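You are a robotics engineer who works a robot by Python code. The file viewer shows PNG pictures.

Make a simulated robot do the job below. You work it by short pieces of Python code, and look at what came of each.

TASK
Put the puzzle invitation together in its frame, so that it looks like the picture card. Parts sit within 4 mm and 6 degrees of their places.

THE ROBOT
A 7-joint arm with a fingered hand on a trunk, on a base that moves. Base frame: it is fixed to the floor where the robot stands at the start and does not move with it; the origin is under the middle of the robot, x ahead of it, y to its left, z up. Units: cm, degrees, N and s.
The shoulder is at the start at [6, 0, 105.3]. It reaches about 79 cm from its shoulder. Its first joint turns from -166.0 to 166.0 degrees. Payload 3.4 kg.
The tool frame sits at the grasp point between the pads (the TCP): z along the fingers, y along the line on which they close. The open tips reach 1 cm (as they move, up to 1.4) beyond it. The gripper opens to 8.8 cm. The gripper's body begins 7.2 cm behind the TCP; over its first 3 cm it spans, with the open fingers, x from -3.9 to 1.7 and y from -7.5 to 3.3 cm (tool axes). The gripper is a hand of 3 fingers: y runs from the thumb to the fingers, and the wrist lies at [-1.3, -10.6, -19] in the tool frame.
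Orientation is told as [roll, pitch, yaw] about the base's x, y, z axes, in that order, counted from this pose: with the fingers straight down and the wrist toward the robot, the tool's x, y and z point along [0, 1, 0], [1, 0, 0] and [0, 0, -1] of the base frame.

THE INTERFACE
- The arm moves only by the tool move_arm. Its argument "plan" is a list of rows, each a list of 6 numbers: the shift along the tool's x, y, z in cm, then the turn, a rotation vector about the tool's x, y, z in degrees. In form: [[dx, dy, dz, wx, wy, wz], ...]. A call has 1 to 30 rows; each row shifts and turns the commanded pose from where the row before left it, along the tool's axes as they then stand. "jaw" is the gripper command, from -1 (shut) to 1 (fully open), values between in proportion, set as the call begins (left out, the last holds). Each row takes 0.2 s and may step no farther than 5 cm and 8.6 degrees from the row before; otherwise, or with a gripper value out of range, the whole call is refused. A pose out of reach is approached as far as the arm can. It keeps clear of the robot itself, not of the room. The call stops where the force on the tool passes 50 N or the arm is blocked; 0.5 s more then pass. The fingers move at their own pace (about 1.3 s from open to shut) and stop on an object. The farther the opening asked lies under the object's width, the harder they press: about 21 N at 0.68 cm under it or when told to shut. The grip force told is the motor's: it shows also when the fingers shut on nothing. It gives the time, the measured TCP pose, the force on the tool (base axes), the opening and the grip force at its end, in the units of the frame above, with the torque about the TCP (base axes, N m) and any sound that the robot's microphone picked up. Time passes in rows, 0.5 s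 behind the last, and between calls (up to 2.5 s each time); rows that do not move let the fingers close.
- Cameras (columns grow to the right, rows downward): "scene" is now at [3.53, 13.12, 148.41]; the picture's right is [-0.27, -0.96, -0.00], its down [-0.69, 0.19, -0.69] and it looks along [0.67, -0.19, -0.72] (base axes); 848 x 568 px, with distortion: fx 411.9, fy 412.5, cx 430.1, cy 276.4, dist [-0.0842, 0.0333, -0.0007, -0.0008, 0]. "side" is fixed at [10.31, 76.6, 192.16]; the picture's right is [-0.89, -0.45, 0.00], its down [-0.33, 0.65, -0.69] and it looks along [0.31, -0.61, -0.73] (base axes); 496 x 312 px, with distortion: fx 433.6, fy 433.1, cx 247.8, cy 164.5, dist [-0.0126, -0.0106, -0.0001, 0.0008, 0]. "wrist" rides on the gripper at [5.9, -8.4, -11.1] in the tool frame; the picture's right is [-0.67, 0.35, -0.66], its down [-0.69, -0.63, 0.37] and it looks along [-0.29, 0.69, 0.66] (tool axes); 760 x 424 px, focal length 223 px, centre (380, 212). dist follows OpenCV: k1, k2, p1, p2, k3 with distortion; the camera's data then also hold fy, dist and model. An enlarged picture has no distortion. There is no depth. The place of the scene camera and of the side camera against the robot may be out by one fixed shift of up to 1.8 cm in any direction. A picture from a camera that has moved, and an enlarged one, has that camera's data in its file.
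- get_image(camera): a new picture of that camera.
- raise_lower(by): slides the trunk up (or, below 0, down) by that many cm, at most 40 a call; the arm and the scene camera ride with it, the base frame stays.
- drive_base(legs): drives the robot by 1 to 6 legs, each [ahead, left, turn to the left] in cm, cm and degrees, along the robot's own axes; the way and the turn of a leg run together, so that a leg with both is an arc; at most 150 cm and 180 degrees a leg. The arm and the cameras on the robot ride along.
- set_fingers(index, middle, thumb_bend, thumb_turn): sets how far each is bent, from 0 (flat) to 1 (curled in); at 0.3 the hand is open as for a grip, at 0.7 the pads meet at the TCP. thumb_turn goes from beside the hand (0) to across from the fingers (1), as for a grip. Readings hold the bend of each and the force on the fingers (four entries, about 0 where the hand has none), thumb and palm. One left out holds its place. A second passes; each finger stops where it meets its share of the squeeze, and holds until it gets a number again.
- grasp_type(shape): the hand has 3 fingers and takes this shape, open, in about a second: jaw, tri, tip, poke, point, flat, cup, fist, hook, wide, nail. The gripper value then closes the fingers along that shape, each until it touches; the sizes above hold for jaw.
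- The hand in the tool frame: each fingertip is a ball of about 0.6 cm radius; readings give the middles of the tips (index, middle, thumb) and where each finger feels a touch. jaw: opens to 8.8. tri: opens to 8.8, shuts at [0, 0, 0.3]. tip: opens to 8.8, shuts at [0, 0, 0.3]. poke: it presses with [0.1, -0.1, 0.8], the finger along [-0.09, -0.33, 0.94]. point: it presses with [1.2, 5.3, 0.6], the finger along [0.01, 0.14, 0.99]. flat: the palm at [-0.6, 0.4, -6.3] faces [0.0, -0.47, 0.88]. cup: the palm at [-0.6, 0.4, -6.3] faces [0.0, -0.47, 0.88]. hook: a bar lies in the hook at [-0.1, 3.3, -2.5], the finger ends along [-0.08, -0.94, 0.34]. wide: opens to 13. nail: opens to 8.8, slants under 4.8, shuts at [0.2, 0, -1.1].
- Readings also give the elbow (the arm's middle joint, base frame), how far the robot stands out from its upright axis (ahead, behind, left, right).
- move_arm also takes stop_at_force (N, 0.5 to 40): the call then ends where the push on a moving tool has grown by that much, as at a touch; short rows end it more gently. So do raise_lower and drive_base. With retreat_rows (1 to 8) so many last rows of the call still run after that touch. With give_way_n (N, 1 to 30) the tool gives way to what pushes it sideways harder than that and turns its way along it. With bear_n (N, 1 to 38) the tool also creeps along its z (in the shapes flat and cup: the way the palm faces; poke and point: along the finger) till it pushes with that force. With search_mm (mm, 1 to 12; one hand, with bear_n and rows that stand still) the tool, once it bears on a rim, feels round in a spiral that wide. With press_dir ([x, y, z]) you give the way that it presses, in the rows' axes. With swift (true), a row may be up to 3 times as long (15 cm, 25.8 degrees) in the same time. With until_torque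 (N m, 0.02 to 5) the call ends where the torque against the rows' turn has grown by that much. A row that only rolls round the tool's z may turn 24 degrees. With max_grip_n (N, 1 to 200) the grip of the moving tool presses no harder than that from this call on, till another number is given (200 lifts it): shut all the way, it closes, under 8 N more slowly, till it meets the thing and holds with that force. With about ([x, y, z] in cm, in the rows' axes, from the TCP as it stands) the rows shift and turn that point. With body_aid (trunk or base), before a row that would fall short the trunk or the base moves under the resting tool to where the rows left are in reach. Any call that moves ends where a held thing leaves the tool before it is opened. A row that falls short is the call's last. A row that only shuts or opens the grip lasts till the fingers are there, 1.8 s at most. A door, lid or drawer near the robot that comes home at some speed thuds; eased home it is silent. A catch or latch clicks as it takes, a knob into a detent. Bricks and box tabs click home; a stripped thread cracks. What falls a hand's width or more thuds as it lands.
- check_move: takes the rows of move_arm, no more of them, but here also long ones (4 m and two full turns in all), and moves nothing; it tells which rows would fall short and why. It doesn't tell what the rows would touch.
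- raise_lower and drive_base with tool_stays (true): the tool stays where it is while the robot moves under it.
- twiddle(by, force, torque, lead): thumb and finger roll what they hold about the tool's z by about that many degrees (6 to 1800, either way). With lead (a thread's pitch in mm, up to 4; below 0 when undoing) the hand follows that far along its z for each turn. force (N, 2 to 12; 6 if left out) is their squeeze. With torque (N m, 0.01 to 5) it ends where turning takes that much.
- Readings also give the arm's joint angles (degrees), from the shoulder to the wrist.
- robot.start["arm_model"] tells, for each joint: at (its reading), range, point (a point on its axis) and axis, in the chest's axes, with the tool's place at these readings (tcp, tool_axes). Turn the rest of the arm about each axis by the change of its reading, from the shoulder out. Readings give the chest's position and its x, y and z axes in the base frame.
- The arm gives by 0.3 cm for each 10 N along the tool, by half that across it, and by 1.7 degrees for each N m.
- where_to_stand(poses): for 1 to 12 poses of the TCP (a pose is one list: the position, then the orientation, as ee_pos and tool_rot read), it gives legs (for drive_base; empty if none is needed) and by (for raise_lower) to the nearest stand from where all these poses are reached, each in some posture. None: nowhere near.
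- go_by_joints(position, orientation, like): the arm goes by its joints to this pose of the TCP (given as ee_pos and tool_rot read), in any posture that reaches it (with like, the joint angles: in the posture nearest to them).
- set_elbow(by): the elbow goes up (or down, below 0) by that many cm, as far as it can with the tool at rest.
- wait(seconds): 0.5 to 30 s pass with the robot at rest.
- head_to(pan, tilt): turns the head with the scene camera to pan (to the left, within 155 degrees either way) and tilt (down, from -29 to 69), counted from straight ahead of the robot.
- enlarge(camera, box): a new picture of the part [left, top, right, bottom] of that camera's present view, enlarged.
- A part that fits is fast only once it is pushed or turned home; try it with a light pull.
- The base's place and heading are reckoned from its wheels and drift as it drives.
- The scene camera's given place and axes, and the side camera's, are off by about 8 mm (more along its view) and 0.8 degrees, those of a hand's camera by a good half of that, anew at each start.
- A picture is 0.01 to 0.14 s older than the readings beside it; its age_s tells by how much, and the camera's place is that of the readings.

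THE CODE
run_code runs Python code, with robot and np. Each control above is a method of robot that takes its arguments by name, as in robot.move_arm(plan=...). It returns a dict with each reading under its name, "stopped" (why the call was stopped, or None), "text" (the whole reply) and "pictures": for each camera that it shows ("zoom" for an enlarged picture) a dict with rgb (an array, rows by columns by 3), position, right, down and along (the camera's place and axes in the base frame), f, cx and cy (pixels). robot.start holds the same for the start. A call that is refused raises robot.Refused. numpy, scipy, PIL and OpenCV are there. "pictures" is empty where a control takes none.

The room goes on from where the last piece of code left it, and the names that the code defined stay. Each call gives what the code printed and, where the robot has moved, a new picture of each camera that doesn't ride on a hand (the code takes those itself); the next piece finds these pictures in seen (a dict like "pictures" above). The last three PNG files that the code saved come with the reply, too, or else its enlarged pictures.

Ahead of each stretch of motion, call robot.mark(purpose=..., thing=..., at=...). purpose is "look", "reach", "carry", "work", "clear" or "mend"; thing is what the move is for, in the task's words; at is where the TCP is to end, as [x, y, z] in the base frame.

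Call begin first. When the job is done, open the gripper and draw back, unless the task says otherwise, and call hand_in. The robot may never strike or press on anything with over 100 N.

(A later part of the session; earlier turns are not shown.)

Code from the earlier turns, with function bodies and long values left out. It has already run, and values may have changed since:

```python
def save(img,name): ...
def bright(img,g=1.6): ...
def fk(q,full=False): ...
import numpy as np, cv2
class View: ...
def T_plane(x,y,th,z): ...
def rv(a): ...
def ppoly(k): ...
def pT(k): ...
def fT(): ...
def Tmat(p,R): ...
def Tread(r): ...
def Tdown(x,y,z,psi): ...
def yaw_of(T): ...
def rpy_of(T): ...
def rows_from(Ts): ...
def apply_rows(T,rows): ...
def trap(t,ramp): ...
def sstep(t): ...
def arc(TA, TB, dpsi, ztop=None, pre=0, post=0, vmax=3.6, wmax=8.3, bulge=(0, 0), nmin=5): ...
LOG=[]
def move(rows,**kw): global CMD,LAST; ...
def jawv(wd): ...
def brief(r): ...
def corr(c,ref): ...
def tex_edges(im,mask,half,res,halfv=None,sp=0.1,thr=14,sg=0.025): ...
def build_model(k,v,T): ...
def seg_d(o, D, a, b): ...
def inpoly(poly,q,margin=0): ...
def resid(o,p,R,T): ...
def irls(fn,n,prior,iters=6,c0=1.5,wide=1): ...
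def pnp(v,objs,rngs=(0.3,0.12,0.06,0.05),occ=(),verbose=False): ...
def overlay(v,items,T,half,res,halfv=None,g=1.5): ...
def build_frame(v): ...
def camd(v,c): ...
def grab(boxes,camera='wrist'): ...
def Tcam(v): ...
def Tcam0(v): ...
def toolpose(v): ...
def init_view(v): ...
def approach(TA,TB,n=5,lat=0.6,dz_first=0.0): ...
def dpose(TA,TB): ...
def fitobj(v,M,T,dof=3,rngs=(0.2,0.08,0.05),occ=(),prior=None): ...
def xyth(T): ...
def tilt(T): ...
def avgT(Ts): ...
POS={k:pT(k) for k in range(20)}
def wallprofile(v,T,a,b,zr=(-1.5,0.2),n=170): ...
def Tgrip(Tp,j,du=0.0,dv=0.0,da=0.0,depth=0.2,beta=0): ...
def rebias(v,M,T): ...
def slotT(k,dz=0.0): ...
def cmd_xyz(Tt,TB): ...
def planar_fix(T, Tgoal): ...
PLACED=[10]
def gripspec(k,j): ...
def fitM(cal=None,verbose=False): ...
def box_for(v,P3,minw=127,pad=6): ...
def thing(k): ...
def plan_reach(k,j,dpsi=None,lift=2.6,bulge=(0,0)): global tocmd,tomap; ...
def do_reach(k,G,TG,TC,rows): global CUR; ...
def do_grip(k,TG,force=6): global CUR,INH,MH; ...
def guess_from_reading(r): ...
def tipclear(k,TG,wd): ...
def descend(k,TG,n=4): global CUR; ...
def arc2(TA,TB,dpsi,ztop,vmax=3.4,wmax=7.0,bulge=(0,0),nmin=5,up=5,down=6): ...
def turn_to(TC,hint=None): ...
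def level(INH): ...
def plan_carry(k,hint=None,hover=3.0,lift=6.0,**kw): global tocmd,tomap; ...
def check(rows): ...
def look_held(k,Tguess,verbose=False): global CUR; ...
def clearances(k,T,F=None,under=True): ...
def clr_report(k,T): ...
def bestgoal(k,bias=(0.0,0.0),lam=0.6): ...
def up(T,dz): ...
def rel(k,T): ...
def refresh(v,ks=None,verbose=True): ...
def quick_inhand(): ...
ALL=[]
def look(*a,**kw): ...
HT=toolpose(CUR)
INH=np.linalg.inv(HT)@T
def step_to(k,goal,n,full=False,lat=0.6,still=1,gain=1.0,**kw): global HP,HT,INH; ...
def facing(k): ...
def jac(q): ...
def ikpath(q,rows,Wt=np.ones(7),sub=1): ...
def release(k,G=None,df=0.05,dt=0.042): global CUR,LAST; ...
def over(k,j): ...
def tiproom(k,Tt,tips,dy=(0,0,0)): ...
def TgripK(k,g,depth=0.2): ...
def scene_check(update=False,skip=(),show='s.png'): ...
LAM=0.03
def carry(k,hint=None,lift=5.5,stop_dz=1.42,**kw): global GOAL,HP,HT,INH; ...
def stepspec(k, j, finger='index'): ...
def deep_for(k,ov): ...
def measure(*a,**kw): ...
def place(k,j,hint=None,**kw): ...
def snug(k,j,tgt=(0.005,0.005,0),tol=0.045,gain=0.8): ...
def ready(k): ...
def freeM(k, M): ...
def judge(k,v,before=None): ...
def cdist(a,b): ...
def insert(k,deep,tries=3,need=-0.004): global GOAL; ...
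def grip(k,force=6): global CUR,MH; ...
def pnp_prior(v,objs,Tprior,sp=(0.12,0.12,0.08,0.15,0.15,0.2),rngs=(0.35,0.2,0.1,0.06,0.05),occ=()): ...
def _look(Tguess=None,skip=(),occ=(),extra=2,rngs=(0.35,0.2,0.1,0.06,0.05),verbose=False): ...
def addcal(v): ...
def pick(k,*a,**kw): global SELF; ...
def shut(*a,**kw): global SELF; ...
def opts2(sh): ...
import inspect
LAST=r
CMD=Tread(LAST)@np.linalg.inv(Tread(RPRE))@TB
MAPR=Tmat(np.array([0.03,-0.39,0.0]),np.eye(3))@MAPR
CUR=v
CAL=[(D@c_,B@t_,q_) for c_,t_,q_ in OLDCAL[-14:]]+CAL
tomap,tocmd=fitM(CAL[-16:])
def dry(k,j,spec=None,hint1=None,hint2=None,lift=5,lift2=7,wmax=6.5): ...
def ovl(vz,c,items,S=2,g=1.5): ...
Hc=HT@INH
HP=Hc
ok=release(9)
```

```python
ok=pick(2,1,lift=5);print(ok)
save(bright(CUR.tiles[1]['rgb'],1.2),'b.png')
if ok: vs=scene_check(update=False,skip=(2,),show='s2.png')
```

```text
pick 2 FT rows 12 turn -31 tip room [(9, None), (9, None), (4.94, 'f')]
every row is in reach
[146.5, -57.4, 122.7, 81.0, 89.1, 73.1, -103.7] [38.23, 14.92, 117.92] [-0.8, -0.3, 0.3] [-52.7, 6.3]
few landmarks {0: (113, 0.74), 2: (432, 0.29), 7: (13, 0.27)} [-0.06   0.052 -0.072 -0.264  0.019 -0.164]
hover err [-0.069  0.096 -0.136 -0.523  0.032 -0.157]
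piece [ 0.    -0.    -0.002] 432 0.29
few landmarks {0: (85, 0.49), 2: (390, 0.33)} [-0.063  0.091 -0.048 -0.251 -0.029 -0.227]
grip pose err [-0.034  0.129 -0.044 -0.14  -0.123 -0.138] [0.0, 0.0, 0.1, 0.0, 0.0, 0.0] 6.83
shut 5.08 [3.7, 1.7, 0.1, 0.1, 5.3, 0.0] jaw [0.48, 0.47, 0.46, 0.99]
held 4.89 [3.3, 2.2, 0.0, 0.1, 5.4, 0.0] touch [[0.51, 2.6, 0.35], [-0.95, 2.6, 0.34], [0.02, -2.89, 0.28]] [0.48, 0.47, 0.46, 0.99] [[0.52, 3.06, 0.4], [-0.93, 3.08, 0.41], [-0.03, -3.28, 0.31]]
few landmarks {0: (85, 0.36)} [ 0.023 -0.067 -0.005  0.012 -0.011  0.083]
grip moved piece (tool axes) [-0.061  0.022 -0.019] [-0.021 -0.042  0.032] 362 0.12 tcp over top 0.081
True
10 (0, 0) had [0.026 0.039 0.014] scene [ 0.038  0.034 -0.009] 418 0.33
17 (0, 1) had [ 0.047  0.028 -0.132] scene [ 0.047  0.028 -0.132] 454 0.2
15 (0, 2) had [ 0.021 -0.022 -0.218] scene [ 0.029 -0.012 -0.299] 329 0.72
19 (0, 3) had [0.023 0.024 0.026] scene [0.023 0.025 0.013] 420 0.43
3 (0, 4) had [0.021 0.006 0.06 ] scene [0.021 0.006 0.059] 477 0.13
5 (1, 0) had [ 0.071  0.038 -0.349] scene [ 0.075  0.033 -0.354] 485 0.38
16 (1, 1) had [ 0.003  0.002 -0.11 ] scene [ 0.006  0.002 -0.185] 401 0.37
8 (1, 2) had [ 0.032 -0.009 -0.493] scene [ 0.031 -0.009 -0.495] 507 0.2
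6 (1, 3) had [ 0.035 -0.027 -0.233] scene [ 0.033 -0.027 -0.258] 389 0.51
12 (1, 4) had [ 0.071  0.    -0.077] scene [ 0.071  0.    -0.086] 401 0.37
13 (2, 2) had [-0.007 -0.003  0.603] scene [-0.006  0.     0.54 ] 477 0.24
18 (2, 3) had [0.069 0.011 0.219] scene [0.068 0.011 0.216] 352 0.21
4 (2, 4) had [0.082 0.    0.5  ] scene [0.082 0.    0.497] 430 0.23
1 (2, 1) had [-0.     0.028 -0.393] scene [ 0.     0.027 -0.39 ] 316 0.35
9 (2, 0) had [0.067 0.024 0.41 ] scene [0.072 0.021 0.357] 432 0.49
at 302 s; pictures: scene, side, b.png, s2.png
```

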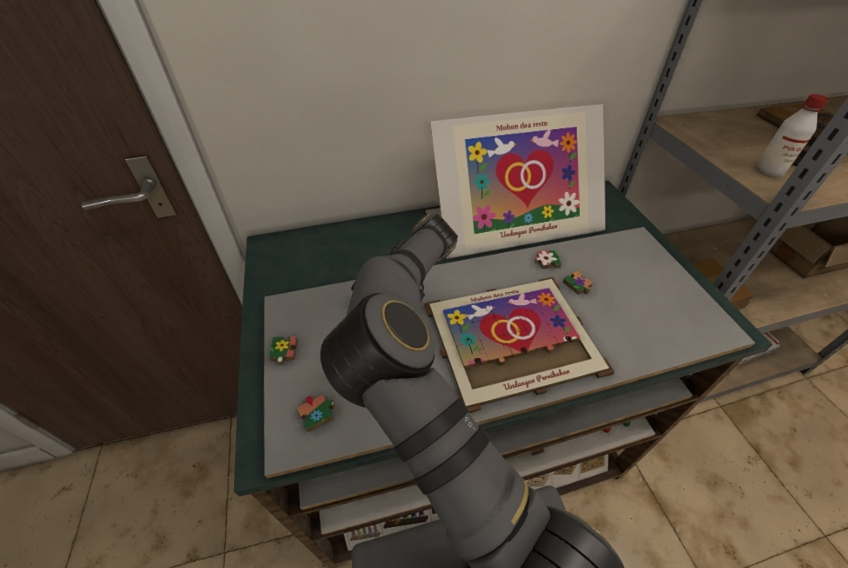

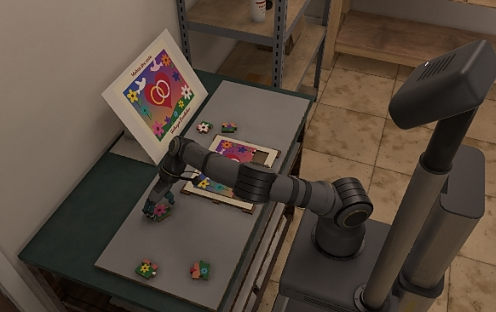

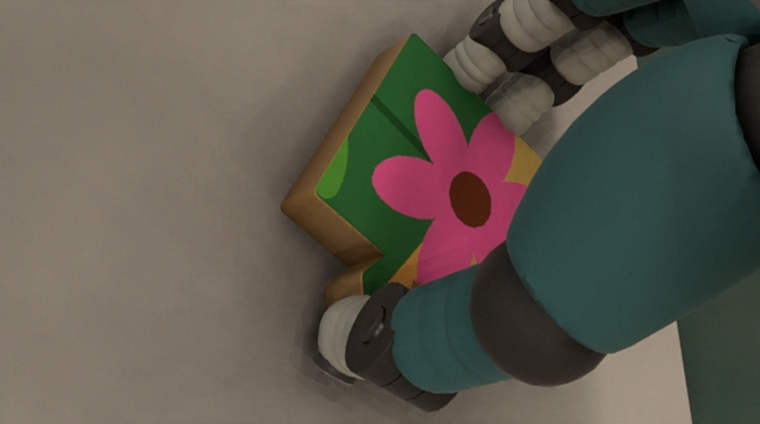

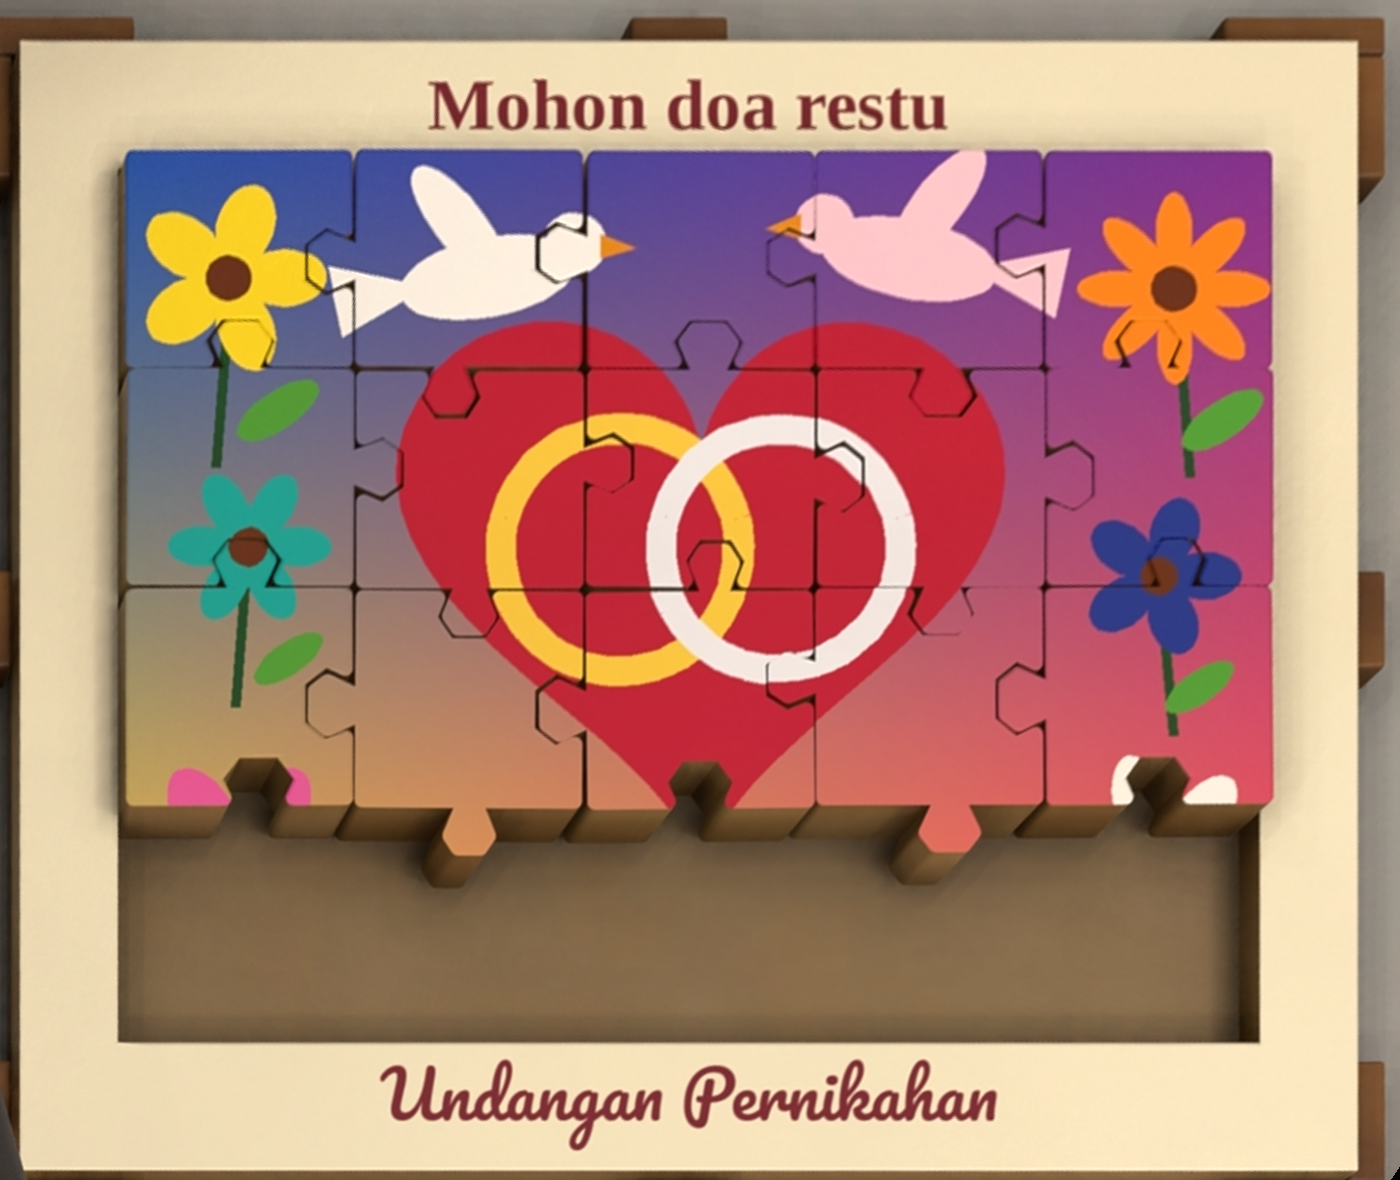

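```python
import io,contextlib
with contextlib.redirect_stdout(io.StringIO()): vs=scene_check(update=True,skip=(2,),show='s2.png')
ok=place(2,1);print(ok,rel(2,HP),clr_report(2,HP));print(ready(2))
save(bright(CUR.tiles[1]['rgb'],1.2),'s2.png')
def nextwin(k,T,n):
    old=POS[k];POS[k]=T;added=k not in PLACED
    if added: PLACED.append(k)
    try: g=bestgoal(n,lam=LAM);out=(rel(n,g)[[0,1,5]],clr_report(n,g))
    finally:
        POS[k]=old
        if added: PLACED.remove(k)
    return out
print('next window',nextwin(2,T_plane(*xyth(HP),slotT(2)[2,3]),14))
```

```text
carry rows 13 turn 29
every row is in reach
[150.9, -47.3, 108.8, 112.0, 66.9, 96.8, -158.4] [37.25, 11.48, 122.39] [3.1, 2.0, 0.0, 0.0, 5.2, 0.0] [-52.7, 6.3]
hover err [ 0.059 -0.027  0.161 -0.17   0.12  -0.061] slip [ 0.002 -0.007 -0.006 -0.103 -0.738  0.02 ] 357 0.12
goal [ 0.066 -0.013  0.465] {'U': 0.043, 'L': 0.043, 'D': 0.095}
cmd [ 0.048  0.01  -1.685  0.185  0.68   0.476] exec err [ 0.061 -0.001 -0.175 -0.182 -0.099 -0.006] slip [-0.002 -0.004  0.004 -0.019 -0.013 -0.002]
   piece vs slot [ 0.16  -0.045  1.297 -0.289 -0.021  0.427] clr {'U': -0.044, 'L': 0.082, 'D': 0.191} F [0.5, -0.7, 0.0] [3.2, 2.0, 5.2] 0.12 358
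over r- depth 0.46
cmd [-0.069  0.02  -0.     0.     0.     0.   ] exec err [ 0.033  0.04  -0.032 -0.013 -0.025  0.014] slip [ 0.     0.    -0.    -0.002 -0.016 -0.004]
   piece vs slot [ 0.131  0.018  1.265 -0.309 -0.061  0.437] clr {'U': -0.016, 'L': 0.019, 'D': 0.162} F [0.5, -0.9, 0.3] [3.1, 2.0, 5.1] 0.12 359
cmd [-0.044 -0.022 -0.     0.     0.     0.   ] exec err [-0.162  0.041  0.023  0.001 -0.015 -0.007] slip [ 0.     0.    -0.     0.002  0.016  0.005]
   piece vs slot [-0.072  0.059  1.287 -0.306 -0.061  0.435] clr {'U': -0.069, 'L': -0.022, 'D': -0.041} F [-0.4, -0.6, 0.7] [3.2, 2.0, 5.2] 0.12 358
cmd [ 0.1   -0.036 -0.     0.     0.     0.   ] exec err [ 0.031  0.038 -0.012 -0.009  0.024  0.018] slip [-0.    -0.     0.    -0.002 -0.005 -0.001]
   piece vs slot [ 0.058  0.047  1.276 -0.315 -0.041  0.452] clr {'U': -0.006, 'L': -0.01, 'D': 0.088} F [-0.3, 0.6, -0.4] [3.1, 2.0, 5.2] 0.12 358
cmd [ 0.007 -0.026 -0.817  0.     0.     0.   ] exec err [-0.036 -0.12   0.155  0.032 -0.061 -0.016] slip [-0.001  0.     0.002  0.026 -0.367  0.041]
   piece vs slot [ 0.013 -0.095  0.617 -0.303 -0.473  0.476] clr {'U': -0.056, 'L': 0.131, 'D': 0.051} F [0.1, 0.4, -0.3] [3.2, 2.0, 5.2] 0.12 358
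   update 17 [ 0.047  0.028 -0.132] -> [0.057 0.034 0.363] 206 0.53
   update 1 [ 0.     0.027 -0.391] -> [-0.005  0.015 -0.148] 266 0.39
False {'U': -0.056, 'L': 0.131, 'D': 0.051}
False [ 0.013 -0.095  0.617 -0.303 -0.473  0.476] {'U': -0.056, 'L': 0.131, 'D': 0.051}
ready False [ 0.013 -0.095  0.617 -0.303 -0.473  0.476] {'U': -0.056, 'L': 0.131, 'D': 0.051}
False
next window (array([ 0.018, -0.045,  0.49 ]), {'U': -0.012, 'L': -0.009, 'D': 0.047})
at 310 s; pictures: scene, side, s2.png
```

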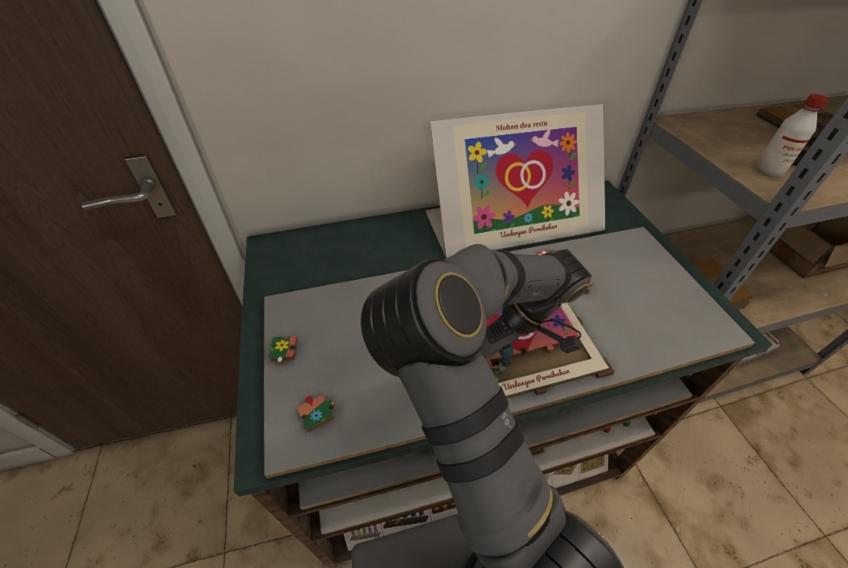

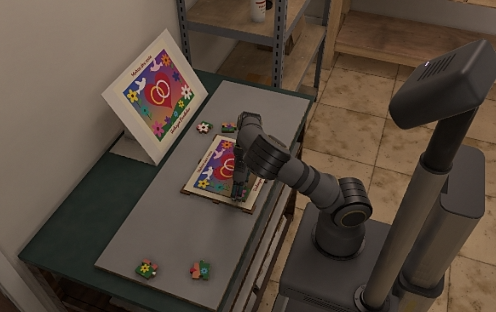

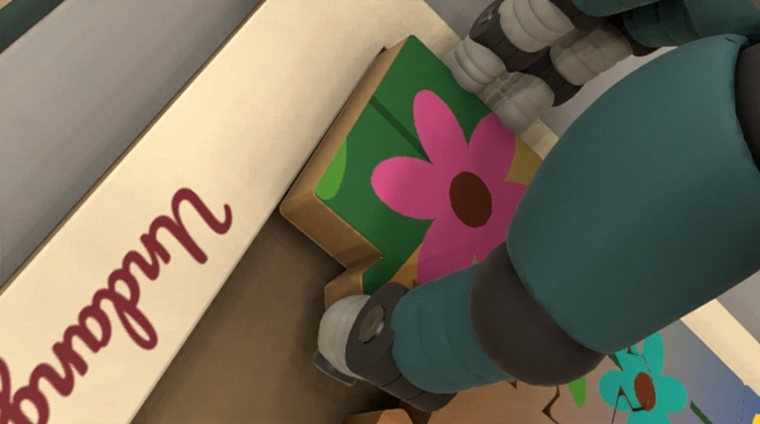

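```python
r=step_to(2,slotT(2,0.58)@T_plane(0.02,0.015,0.1,0),1,lat=1,gain=0.68);refresh(CUR);print(ready(2))
print('next window',nextwin(2,T_plane(*xyth(HP),slotT(2)[2,3]),14))
save(bright(CUR.tiles[1]['rgb'],1.2),'b.png')
```

```text
cmd [-0.012  0.079 -0.037  0.     0.    -0.378] exec err [ 0.092  0.003 -0.057 -0.007  0.035  0.377] slip [-0.001  0.001 -0.002 -0.013  0.383 -0.037]
   piece vs slot [ 0.1   -0.021  0.52  -0.279 -0.055  0.44 ] clr {'U': 0.015, 'L': 0.057, 'D': 0.131} F [0.2, 0.3, -0.4] [3.1, 2.1, 5.1] 0.12 357
ready False [ 0.1   -0.021  0.52  -0.279 -0.055  0.44 ] {'U': 0.015, 'L': 0.057, 'D': 0.131}
False
next window (array([ 0.048, -0.004, -0.338]), {'U': -0.013, 'L': -0.016, 'D': 0.081})
at 311 s; pictures: scene, side, b.png
```

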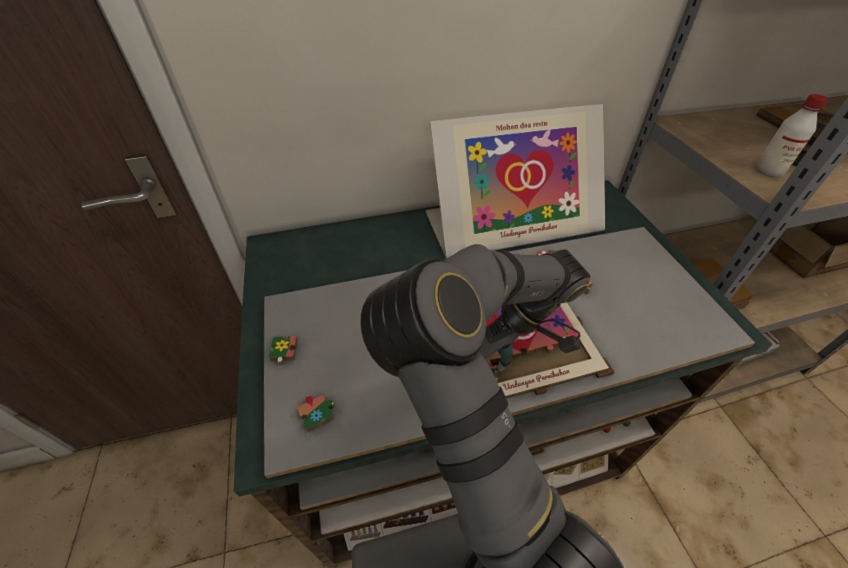

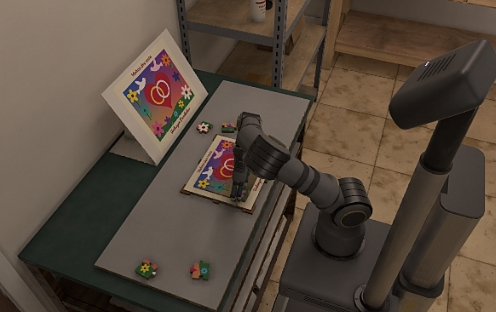

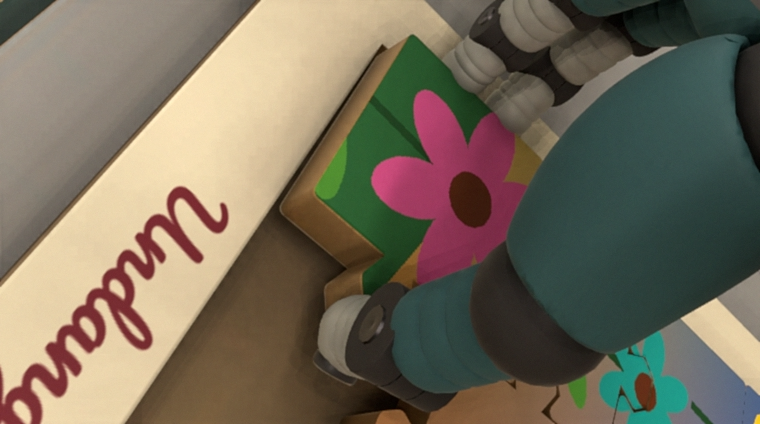

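```python
r=step_to(2,slotT(2,0.53)@T_plane(0.01,0.01,0.15,0),1,lat=1,gain=0.8);refresh(CUR);print(ready(2))
print('next window',nextwin(2,T_plane(*xyth(HP),slotT(2)[2,3]),14))
save(bright(CUR.tiles[1]['rgb'],1.2),'b.png')
```

```text
cmd [-0.077  0.022  0.01   0.     0.    -0.29 ] exec err [ 0.035  0.042 -0.065 -0.016 -0.001 -0.15 ] slip [ 0.001 -0.002  0.001 -0.016 -0.067 -0.018]
   piece vs slot [ 0.069  0.045  0.466 -0.318 -0.118 -0.018] clr {'U': 0.02, 'L': 0.008, 'D': 0.117} F [0.2, -0.3, -0.7] [3.2, 2.0, 5.2] 0.13 358
ready True [ 0.069  0.045  0.466 -0.318 -0.118 -0.018] {'U': 0.02, 'L': 0.008, 'D': 0.117}
True
next window (array([ 0.019,  0.046, -0.454]), {'U': 0.012, 'L': 0.013, 'D': 0.048})
at 311 s; pictures: scene, side, b.png
```

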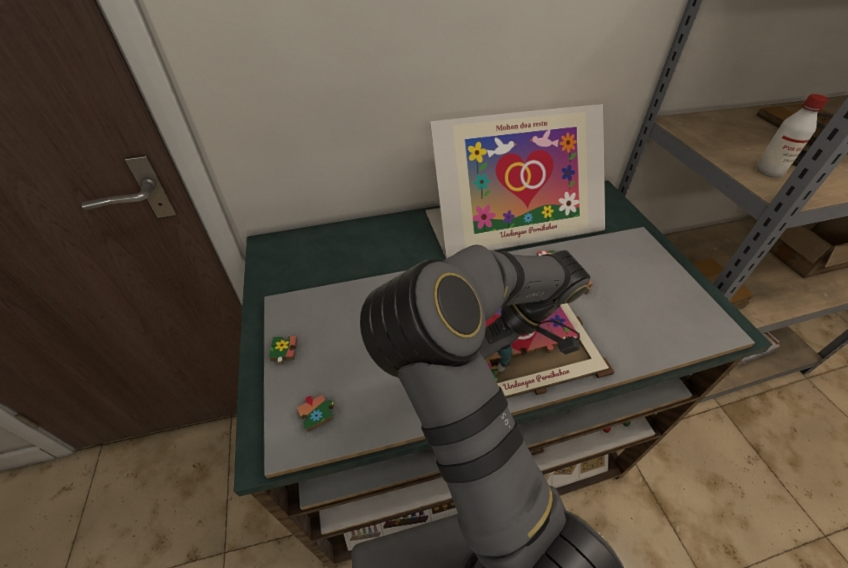

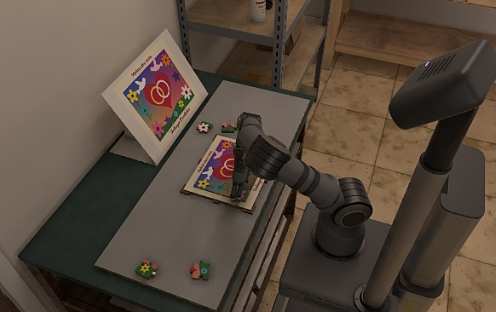

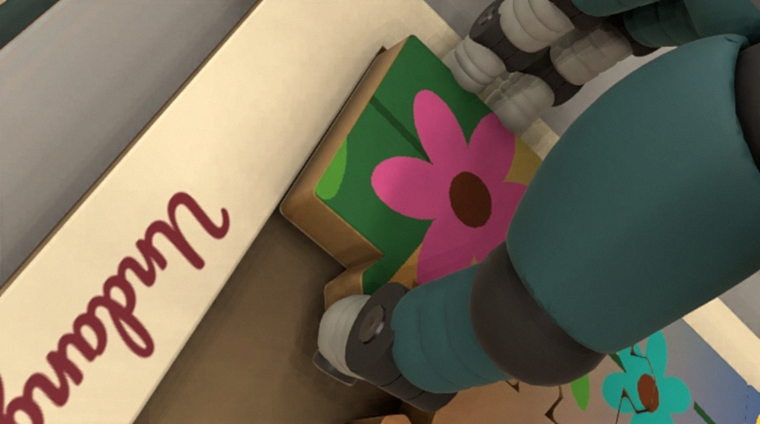

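```python
r=step_to(2,slotT(2,0.49)@T_plane(0.01,0.025,-0.3,0),1,lat=1,gain=0.7);refresh(CUR)
print('next window',nextwin(2,T_plane(*xyth(HP),slotT(2)[2,3]),14))
e=rel(2,HP)
if e[2]<0.62 and abs(e[0])<0.085 and abs(e[1])<0.07:
    ok=release(2);print(ok)
    g=bestgoal(14,lam=LAM);print(rel(14,g)[[0,1,5]],clr_report(14,g))
save(bright(CUR.tiles[1]['rgb'],1.2),'b.png')
```

```text
cmd [-0.043 -0.013  0.024  0.     0.    -0.283] exec err [ 0.014 -0.038  0.031 -0.031 -0.008  0.045] slip [ 0.     0.    -0.    -0.003  0.032  0.01 ]
   piece vs slot [ 0.037 -0.003  0.52  -0.349 -0.091 -0.245] clr {'U': -0.001, 'L': 0.049, 'D': 0.076} F [0.8, -0.1, -0.7] [3.3, 2.0, 5.1] 0.12 357
next window (array([ 0.005,  0.009, -0.152]), {'U': 0.027, 'L': 0.027, 'D': 0.046})
released 2 from [ 0.037 -0.003  0.52  -0.349 -0.091 -0.245] to [ 0.088  0.013 -0.008 -0.089  0.028  0.003] 384 0.12 fingers [0.1, 0.0, 0.1, 0.0, 0.1, 0.0] 6.01
SEATED [0.084 0.007 0.018] 0.16 {'U': 0.022, 'L': 0.039, 'D': 0.131}
True
[ 0.028  0.014 -0.407] {'U': 0.004, 'L': 0.005, 'D': 0.059}
at 313 s; pictures: scene, side, b.png
```

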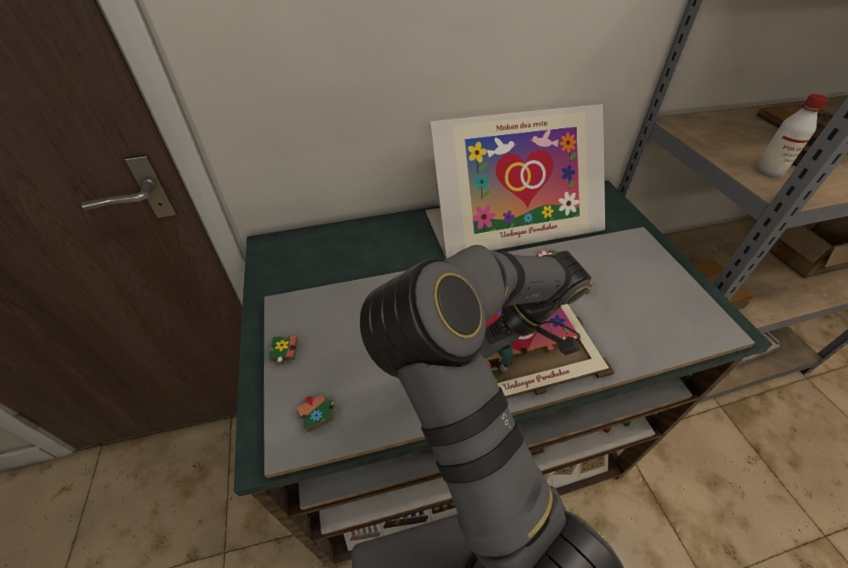

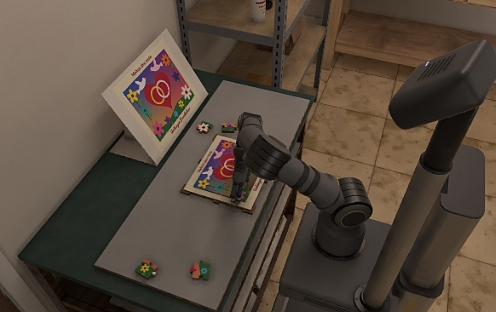

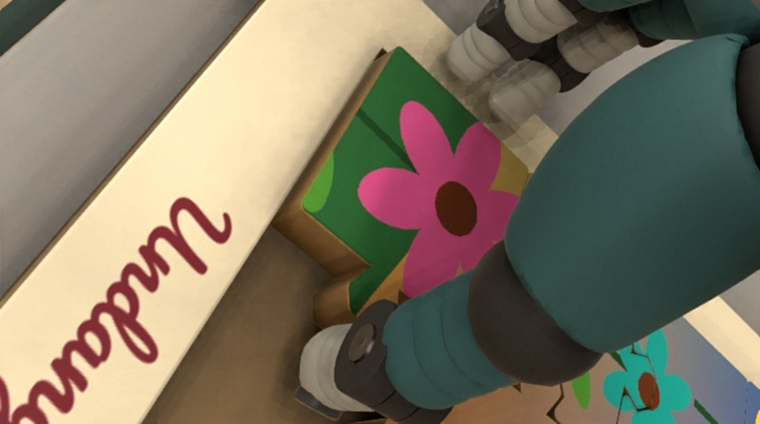

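```python
REM=[14,7,0,11]
print(gripspec(14,1),tipclear(14,TgripK(14,gripspec(14,1)),gripspec(14,1)['wd']+1.4))
rows,rows2,a,b=dry(14,1,None,None,None,lift=5.5,lift2=5.5)
print(xyth(POS[14]),xyth(POS[11]))
```

```text
{'j': 1, 'du': np.float64(-0.3750000000000001), 'dv': np.float64(0.20796131715234076), 'da': np.float64(0.0), 'wd': np.float64(5.495723064025751), 'typ': 'ST'} [(1.62, 11), (1.14, 11), (5.33, 'f')]
dry 14 1 turns -70 71 rows 16 16
would fall short: row 7, 8, 9, 10, 11, 12, 13, 14 (row 7: joint 1, 6 at its end (1 is at the shoulder); short by 3.0 cm and 6.0 degrees; another posture of the arm reaches the last pose; with body_aid the robot looks for a place from which the rows are in reach)
would fall short: row 4, 5, 6, 7, 8, 9, 10, 11, 12, 13, 14 (row 4: joint 1, 6 at its end (1 is at the shoulder); short by 6.0 cm and 12.0 degrees; another posture of the arm reaches the last pose; with body_aid the robot looks for a place from which the rows are in reach)
[ 70.464 -26.946 -64.752] [ 78.214 -23.304  84.57 ]
at 313 s; pictures: scene, side
```

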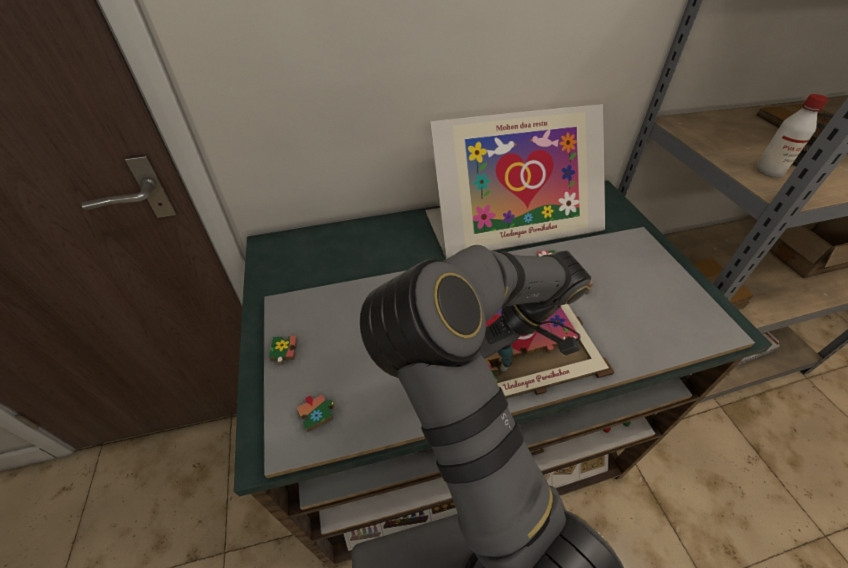

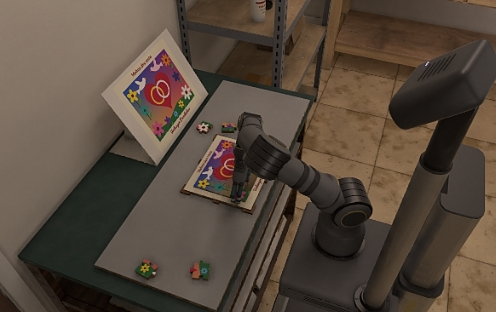

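```python
q0=np.array(LAST['joint angles']);J,p,R=jac(q0);print(q0,p,LAST['ee_pos'],dpose(Tmat(p,R),Tread(LAST)))
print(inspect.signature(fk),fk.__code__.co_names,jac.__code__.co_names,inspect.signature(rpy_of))
RNG=np.array(robot.start['arm_model']['range'])
def ik(T,q,it=60):
    q=q.copy()
    for i in range(it):
        J,p,R=jac(q);e=dpose(Tmat(p,R),T);e=e*min(1,8/max(np.abs(e).max(),1e-9))
        q=q+J.T@np.linalg.solve(J@J.T+1e-3*np.eye(6),e)
    J,p,R=jac(q);return q,np.abs(dpose(Tmat(p,R),T)).max()
G=gripspec(14,1);TGm=TgripK(14,G,0.2);TE=np.linalg.inv(MAPR)@up(TGm,7.0);TS=up(Tread(LAST),7.0)
qs,e=ik(TS,q0);print('start',np.round(qs),e)
sols=[]
for q3 in (-100,-70,-40,-10,20):
    for q5 in (60,20):
        q,e=ik(TE,np.array([30,65,q3,45,q5,70,-100.]))
        if e<0.05: sols.append(q);print(np.round(q),(q>RNG[:,0]).all() and (q<RNG[:,1]).all())
```

```text
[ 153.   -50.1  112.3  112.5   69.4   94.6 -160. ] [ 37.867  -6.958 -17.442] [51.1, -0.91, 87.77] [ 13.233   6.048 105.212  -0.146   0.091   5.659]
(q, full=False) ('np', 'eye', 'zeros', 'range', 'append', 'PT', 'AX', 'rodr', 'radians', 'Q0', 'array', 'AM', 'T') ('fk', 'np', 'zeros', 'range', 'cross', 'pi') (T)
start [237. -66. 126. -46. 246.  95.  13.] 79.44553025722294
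at 313 s; pictures: none, as the robot has not moved
```

```python
TCH=Tread(LAST)@np.linalg.inv(Tmat(*jac(q0)[1:]));iCH=np.linalg.inv(TCH);print(TCH)
qs,e=ik(iCH@TS,q0);print('start',np.round(qs),e)
sols=[]
for q1,q3 in ((10,-70),(20,-40),(40,0),(60,40),(70,70)):
    q,e=ik(iCH@TE,np.array([q1,65,q3,45,40,70,-100.]))
    if e<0.05:
        ok=(q>RNG[:,0]).all() and (q<RNG[:,1]).all();sols.append(q)
        P=np.array([(TCH@Tmat(*jac(qs+(q-qs)*s)[1:]))[:3,3] for s in np.linspace(0,1,21)])
        a,b=P[0],P[-1];u=(b-a)/np.linalg.norm(b-a);dev=np.linalg.norm((P-a)-np.outer((P-a)@u,u),axis=1)
        print(np.round(q),ok,'dev',round(dev.max(),1),'zmin',round(P[:,2].min(),1),'xmax',round(P[:,0].max(),1),'ymin',round(P[:,1].min(),1));print(np.round(P[::2]).T)
```

```text
[[  0.995  -0.099   0.001  12.757]
 [  0.099   0.995   0.003   2.325]
 [ -0.002  -0.002   1.    105.259]
 [  0.      0.      0.      1.   ]]
start [ 148.  -42.  104.  110.   63.  100. -153.] 2.854606216336476e-14
[ 29.  62. -42.  47.  76.  75. -87.] True dev 32.9 zmin 93.9 xmax 69.7 ymin -29.7
[[ 51.  56.  57.  57.  56.  57.  58.  61.  64.  67.  70.]
 [ -1.  -1.  -2.  -6. -12. -18. -24. -28. -30. -29. -27.]
 [ 95. 105. 115. 123. 127. 126. 122. 116. 108. 100.  94.]]
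[ 35.  59. -28.  47.  63.  71. -85.] True dev 31.7 zmin 93.9 xmax 69.7 ymin -28.5
[[ 51.  55.  57.  57.  57.  58.  59.  62.  65.  67.  70.]
 [ -1.  -1.  -2.  -5. -10. -16. -22. -26. -28. -28. -27.]
 [ 95. 104. 113. 121. 125. 126. 123. 117. 109. 101.  94.]]
[ 44.  57.  -5.  47.  43.  65. -80.] True dev 30.0 zmin 93.9 xmax 69.7 ymin -27.4
[[ 51.  55.  57.  58.  58.  58.  60.  62.  65.  68.  70.]
 [ -1.  -1.  -2.  -4.  -8. -14. -19. -24. -26. -27. -27.]
 [ 95. 103. 111. 118. 123. 124. 122. 117. 110. 102.  94.]]
[ 54.  58.  18.  47.  22.  62. -74.] True dev 28.2 zmin 93.9 xmax 69.7 ymin -27.0
[[ 51.  55.  57.  57.  58.  59.  60.  62.  65.  68.  70.]
 [ -1.  -1.  -2.  -4.  -7. -12. -17. -22. -25. -27. -27.]
 [ 95. 102. 110. 116. 121. 123. 121. 117. 111. 103.  94.]]
[ 59.  60.  31.  47.   9.  60. -69.] True dev 27.3 zmin 93.9 xmax 69.7 ymin -26.9
[[ 51.  54.  56.  57.  58.  58.  60.  62.  65.  68.  70.]
 [ -1.  -1.  -2.  -4.  -7. -12. -17. -21. -25. -27. -27.]
 [ 95. 102. 109. 115. 120. 122. 121. 117. 111. 103.  94.]]
at 313 s; pictures: none, as the robot has not moved
```

```python
def jpath(qa,qb,n=21): return [TCH@Tmat(*jac(qa+(qb-qa)*s)[1:]) for s in np.linspace(0,1,n)]
def devof(Ts):
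    P=np.array([T[:3,3] for T in Ts]);a,b=P[0],P[-1];L=np.linalg.norm(b-a);u=(b-a)/L;t=np.clip((P-a)@u,0,L)
    return np.linalg.norm(P-a-np.outer(t,u),axis=1).max(),P
res=[]
print(yaw_of(TE),yaw_of(TS))
for lift in (7,10):
  TS=up(Tread(LAST),lift);qs,e=ik(iCH@TS,q0)
  for pos in ((62,-18,100),(62,-18,106),(58,-14,102),(58,-14,108),(66,-22,104),(56,-16,98)):
    for yaw in (26,45,60):
        E=Tmat(np.array(pos,float),rv(np.array([0,0,yaw-yaw_of(TE)]))@TE[:3,:3])
        for q1,q3 in ((20,-40),(40,0),(60,30)):
            q,e=ik(iCH@E,np.array([q1,30,q3,90,40,70,-100.]),30)
            if e<0.05 and (q>RNG[:,0]+8).all() and (q<RNG[:,1]-8).all() and q[1]>15:
                d,P=devof(jpath(qs,q,13));res.append((round(d,1),lift,pos,yaw,np.round(q),round(P[:,2].max()),round(P[:,2].min())))
res.sort(key=lambda r:r[0])
for r_ in res[:25]: print(r_)
```

```text
25.12316745478859 95.0
(np.float64(10.9), 10, (58, -14, 108), 45, array([ 64.,  16.,  24.,  86.,  32.,  74., -88.]), 115, 98)
(np.float64(11.3), 7, (58, -14, 108), 45, array([ 64.,  16.,  24.,  86.,  32.,  74., -88.]), 115, 95)
(np.float64(12.3), 10, (58, -14, 102), 45, array([ 64.,  19.,  24.,  94.,  33.,  66., -94.]), 112, 98)
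(np.float64(12.8), 7, (58, -14, 102), 45, array([ 64.,  19.,  24.,  94.,  33.,  66., -94.]), 112, 95)
(np.float64(12.8), 10, (58, -14, 108), 60, array([ 63.,  23.,  26.,  77.,  28.,  84., -96.]), 117, 98)
(np.float64(13.0), 10, (58, -14, 108), 45, array([ 42.,  15.,  -2.,  86.,  40.,  77., -92.]), 117, 98)
(np.float64(13.1), 10, (56, -16, 98), 45, array([  67.,   21.,   23.,   99.,   34.,   63., -102.]), 111, 98)
(np.float64(13.2), 7, (58, -14, 108), 60, array([ 63.,  23.,  26.,  77.,  28.,  84., -96.]), 117, 95)
(np.float64(13.4), 7, (58, -14, 108), 45, array([ 42.,  15.,  -2.,  86.,  40.,  77., -92.]), 117, 95)
(np.float64(13.4), 10, (62, -18, 106), 26, array([ 59.,  21.,  20.,  83.,  30.,  61., -73.]), 116, 98)
(np.float64(14.1), 7, (62, -18, 106), 26, array([ 59.,  21.,  20.,  83.,  30.,  61., -73.]), 116, 95)
(np.float64(14.1), 10, (58, -14, 102), 60, array([  63.,   25.,   25.,   85.,   29.,   76., -102.]), 114, 98)
(np.float64(14.2), 7, (56, -16, 98), 45, array([  67.,   21.,   23.,   99.,   34.,   63., -102.]), 111, 95)
(np.float64(14.5), 10, (62, -18, 100), 26, array([ 59.,  24.,  19.,  90.,  33.,  53., -80.]), 113, 98)
(np.float64(14.5), 10, (58, -14, 108), 60, array([  43.,   22.,   -0.,   77.,   38.,   88., -102.]), 119, 98)
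(np.float64(14.6), 10, (58, -14, 102), 45, array([ 43.,  17.,  -2.,  94.,  42.,  69., -99.]), 114, 98)
(np.float64(14.7), 7, (58, -14, 102), 60, array([  63.,   25.,   25.,   85.,   29.,   76., -102.]), 114, 95)
(np.float64(14.7), 10, (56, -16, 98), 60, array([  66.,   27.,   24.,   90.,   28.,   73., -109.]), 113, 98)
(np.float64(14.9), 7, (58, -14, 108), 60, array([  43.,   22.,   -0.,   77.,   38.,   88., -102.]), 119, 95)
(np.float64(15.1), 10, (58, -14, 108), 45, array([ 16.,  18., -35.,  86.,  49.,  82., -97.]), 119, 98)
(np.float64(15.3), 7, (58, -14, 102), 45, array([ 43.,  17.,  -2.,  94.,  42.,  69., -99.]), 114, 95)
(np.float64(15.4), 10, (56, -16, 98), 45, array([  46.,   20.,   -2.,   99.,   43.,   67., -107.]), 113, 98)
(np.float64(15.5), 7, (58, -14, 108), 45, array([ 16.,  18., -35.,  86.,  49.,  82., -97.]), 119, 95)
(np.float64(15.6), 7, (62, -18, 100), 26, array([ 59.,  24.,  19.,  90.,  33.,  53., -80.]), 113, 95)
(np.float64(15.6), 10, (62, -18, 106), 26, array([ 40.,  20.,  -5.,  83.,  40.,  65., -79.]), 118, 98)
at 313 s; pictures: none, as the robot has not moved
```

```python
TS=up(Tread(LAST),7.0);qs,e=ik(iCH@TS,q0)
E=Tmat(np.array([62.,-18,104]),rv(np.array([0,0,35-yaw_of(TE)]))@TE[:3,:3])
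qE,e=ik(iCH@E,np.array([35,22,-10,83,42,68,-85.]));d,P=devof(jpath(qs,qE));print(np.round(qE),e,d,P.max(0),P.min(0),rpy_of(E))
assert e<0.05 and d<18.5
TB=CMD.copy();TB[2,3]+=7.0;rows=approach(CMD,TB,4,lat=1);assert check(rows)
robot.mark(purpose='reach',thing=thing(14),at=[float(x) for x in tocmd(TGm)[:3,3]])
r=move(rows);print(r['joint angles'],r['ee_pos'],r['stopped'])
try:
    r=robot.go_by_joints(position=[float(x) for x in E[:3,3]],orientation=[float(x) for x in rpy_of(E)],like=[float(x) for x in qE]);print(r['text']);LAST=r;CMD=E.copy()
except robot.Refused as ex: print('refused',ex)
c=robot.get_image(camera='wrist')['pictures']['wrist'];save(bright(c['rgb'],1.2),'c.png')
```

```text
[ 37.  25. -10.  80.  44.  70. -89.] 7.105427357601002e-15 18.438306729219175 [ 62.     -0.836 118.518] [ 51.1  -18.    94.77] [-0.022 -0.999 35.   ]
every row is in reach
[147.8, -42.1, 104.0, 110.1, 62.5, 99.9, -153.1] [51.21, -0.96, 94.72] None
time: 317.4
ee_pos: [62.0, -17.93, 104.03]
tool_rot: [-0.2, -1.0, 34.9]
force: [0.1, 0.1, -0.4]
ft_torque: [0.01, -0.02, -0.01]
width: 5.96
grip_force: 0.1
shape: fingers
bend: [0.43, 0.43, 0.4, 0.99]
finger forces: [0.0, 0.0, 0.1, 0.0, 0.1, 0.0]
fingertips: [[0.54, 3.56, 0.52], [-0.89, 3.59, 0.37], [-0.02, -3.84, 0.32]]
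joint angles: [38.8, 24.6, -7.9, 80.7, 43.1, 69.5, -88.6]
elbow: [30.43, -5.21, 127.48]
trunk travel left (down, up): [-52.7, 6.3]
robot x, y, heading: [12.83, 2.48, 6.0]
stands out: [52.7, 27.8, 28.0, 37.0]
chest position: [12.92, 2.19, 105.33]
chest axes: [[0.995, 0.1003, 0.0003], [-0.1003, 0.995, -0.0001], [-0.0003, 0.0001, 1.0]]
head pan, tilt: [-15.7, 46.1]
at 317 s; pictures: scene, side, c.png
```

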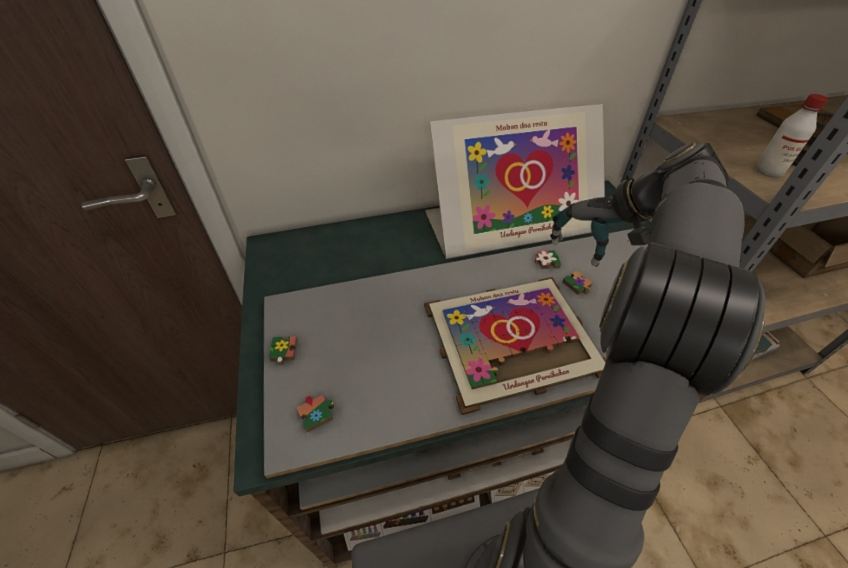

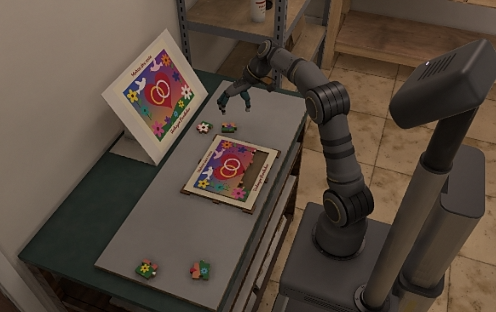

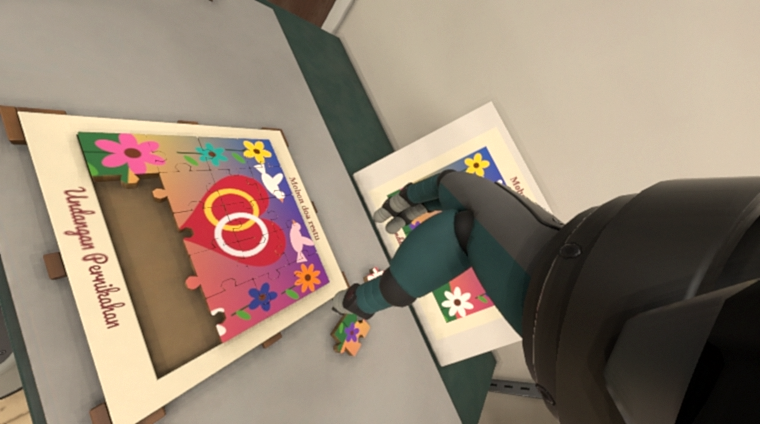

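```python
v=look(rngs=(0.6,0.35,0.2,0.1,0.06,0.05));CUR=v;print(v.sg,v.weak,dpose(MAPR@Tread(LAST),toolpose(v)),dpose(tomap(CMD),toolpose(v)))
CAL2=CAL;CAL=[];addcal(v);tomap,tocmd=fitM(CAL)
print(dpose(tocmd(TGm),TGm),dpose(np.linalg.inv(MAPR)@TGm,TGm))
with contextlib.redirect_stdout(io.StringIO()): vs=scene_check(update=True,show='s2.png')
print({k:rel(k,POS[k])[[0,1,5]] for k in (2,9,1,13)})
g=bestgoal(14,lam=LAM);print(rel(14,g)[[0,1,5]],clr_report(14,g))
rows,rows2,a,b=dry(14,1,None,None,None,lift=0,lift2=5.5);print(np.round(rows,1))
```

```text
[0.004 0.003 0.002 0.006 0.008 0.003] False [ 0.088  0.072 -0.037  0.147 -0.032  0.061] [ 0.049  0.053 -0.084  0.26   0.131 -0.058]
[ 0.454  0.067 -0.648  0.023 -0.126  0.082] [ 0.332 -0.07  -0.658  0.021  0.009  0.125]
{2: array([ 0.09 ,  0.009, -0.055]), 9: array([0.069, 0.012, 0.304]), 1: array([ 0.003,  0.013, -0.252]), 13: array([-0.006, -0.   ,  0.555])}
[ 0.032  0.018 -0.476] {'U': 0.009, 'L': 0.009, 'D': 0.061}
dry 14 1 turns -10 71 rows 9 16
every row is in reach
every row is in reach
[[ 0.   0.   0.  -0.  -0.   0. ]
 [-0.5  0.   0.   0.  -0.   0.4]
 [-1.5  0.1  0.   0.  -0.   1.2]
 [-2.4  0.3  0.   0.  -0.   2. ]
 [-2.9  0.4  2.2  0.  -0.   2.5]
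 [-2.4  0.4  4.9  0.  -0.   2. ]
 [-1.4  0.3  4.9  0.  -0.   1.2]
 [-0.5  0.1  2.2  0.  -0.   0.4]
 [ 0.   0.   3.   0.   0.   0. ]]
at 317 s; pictures: scene, side, s2.png
```

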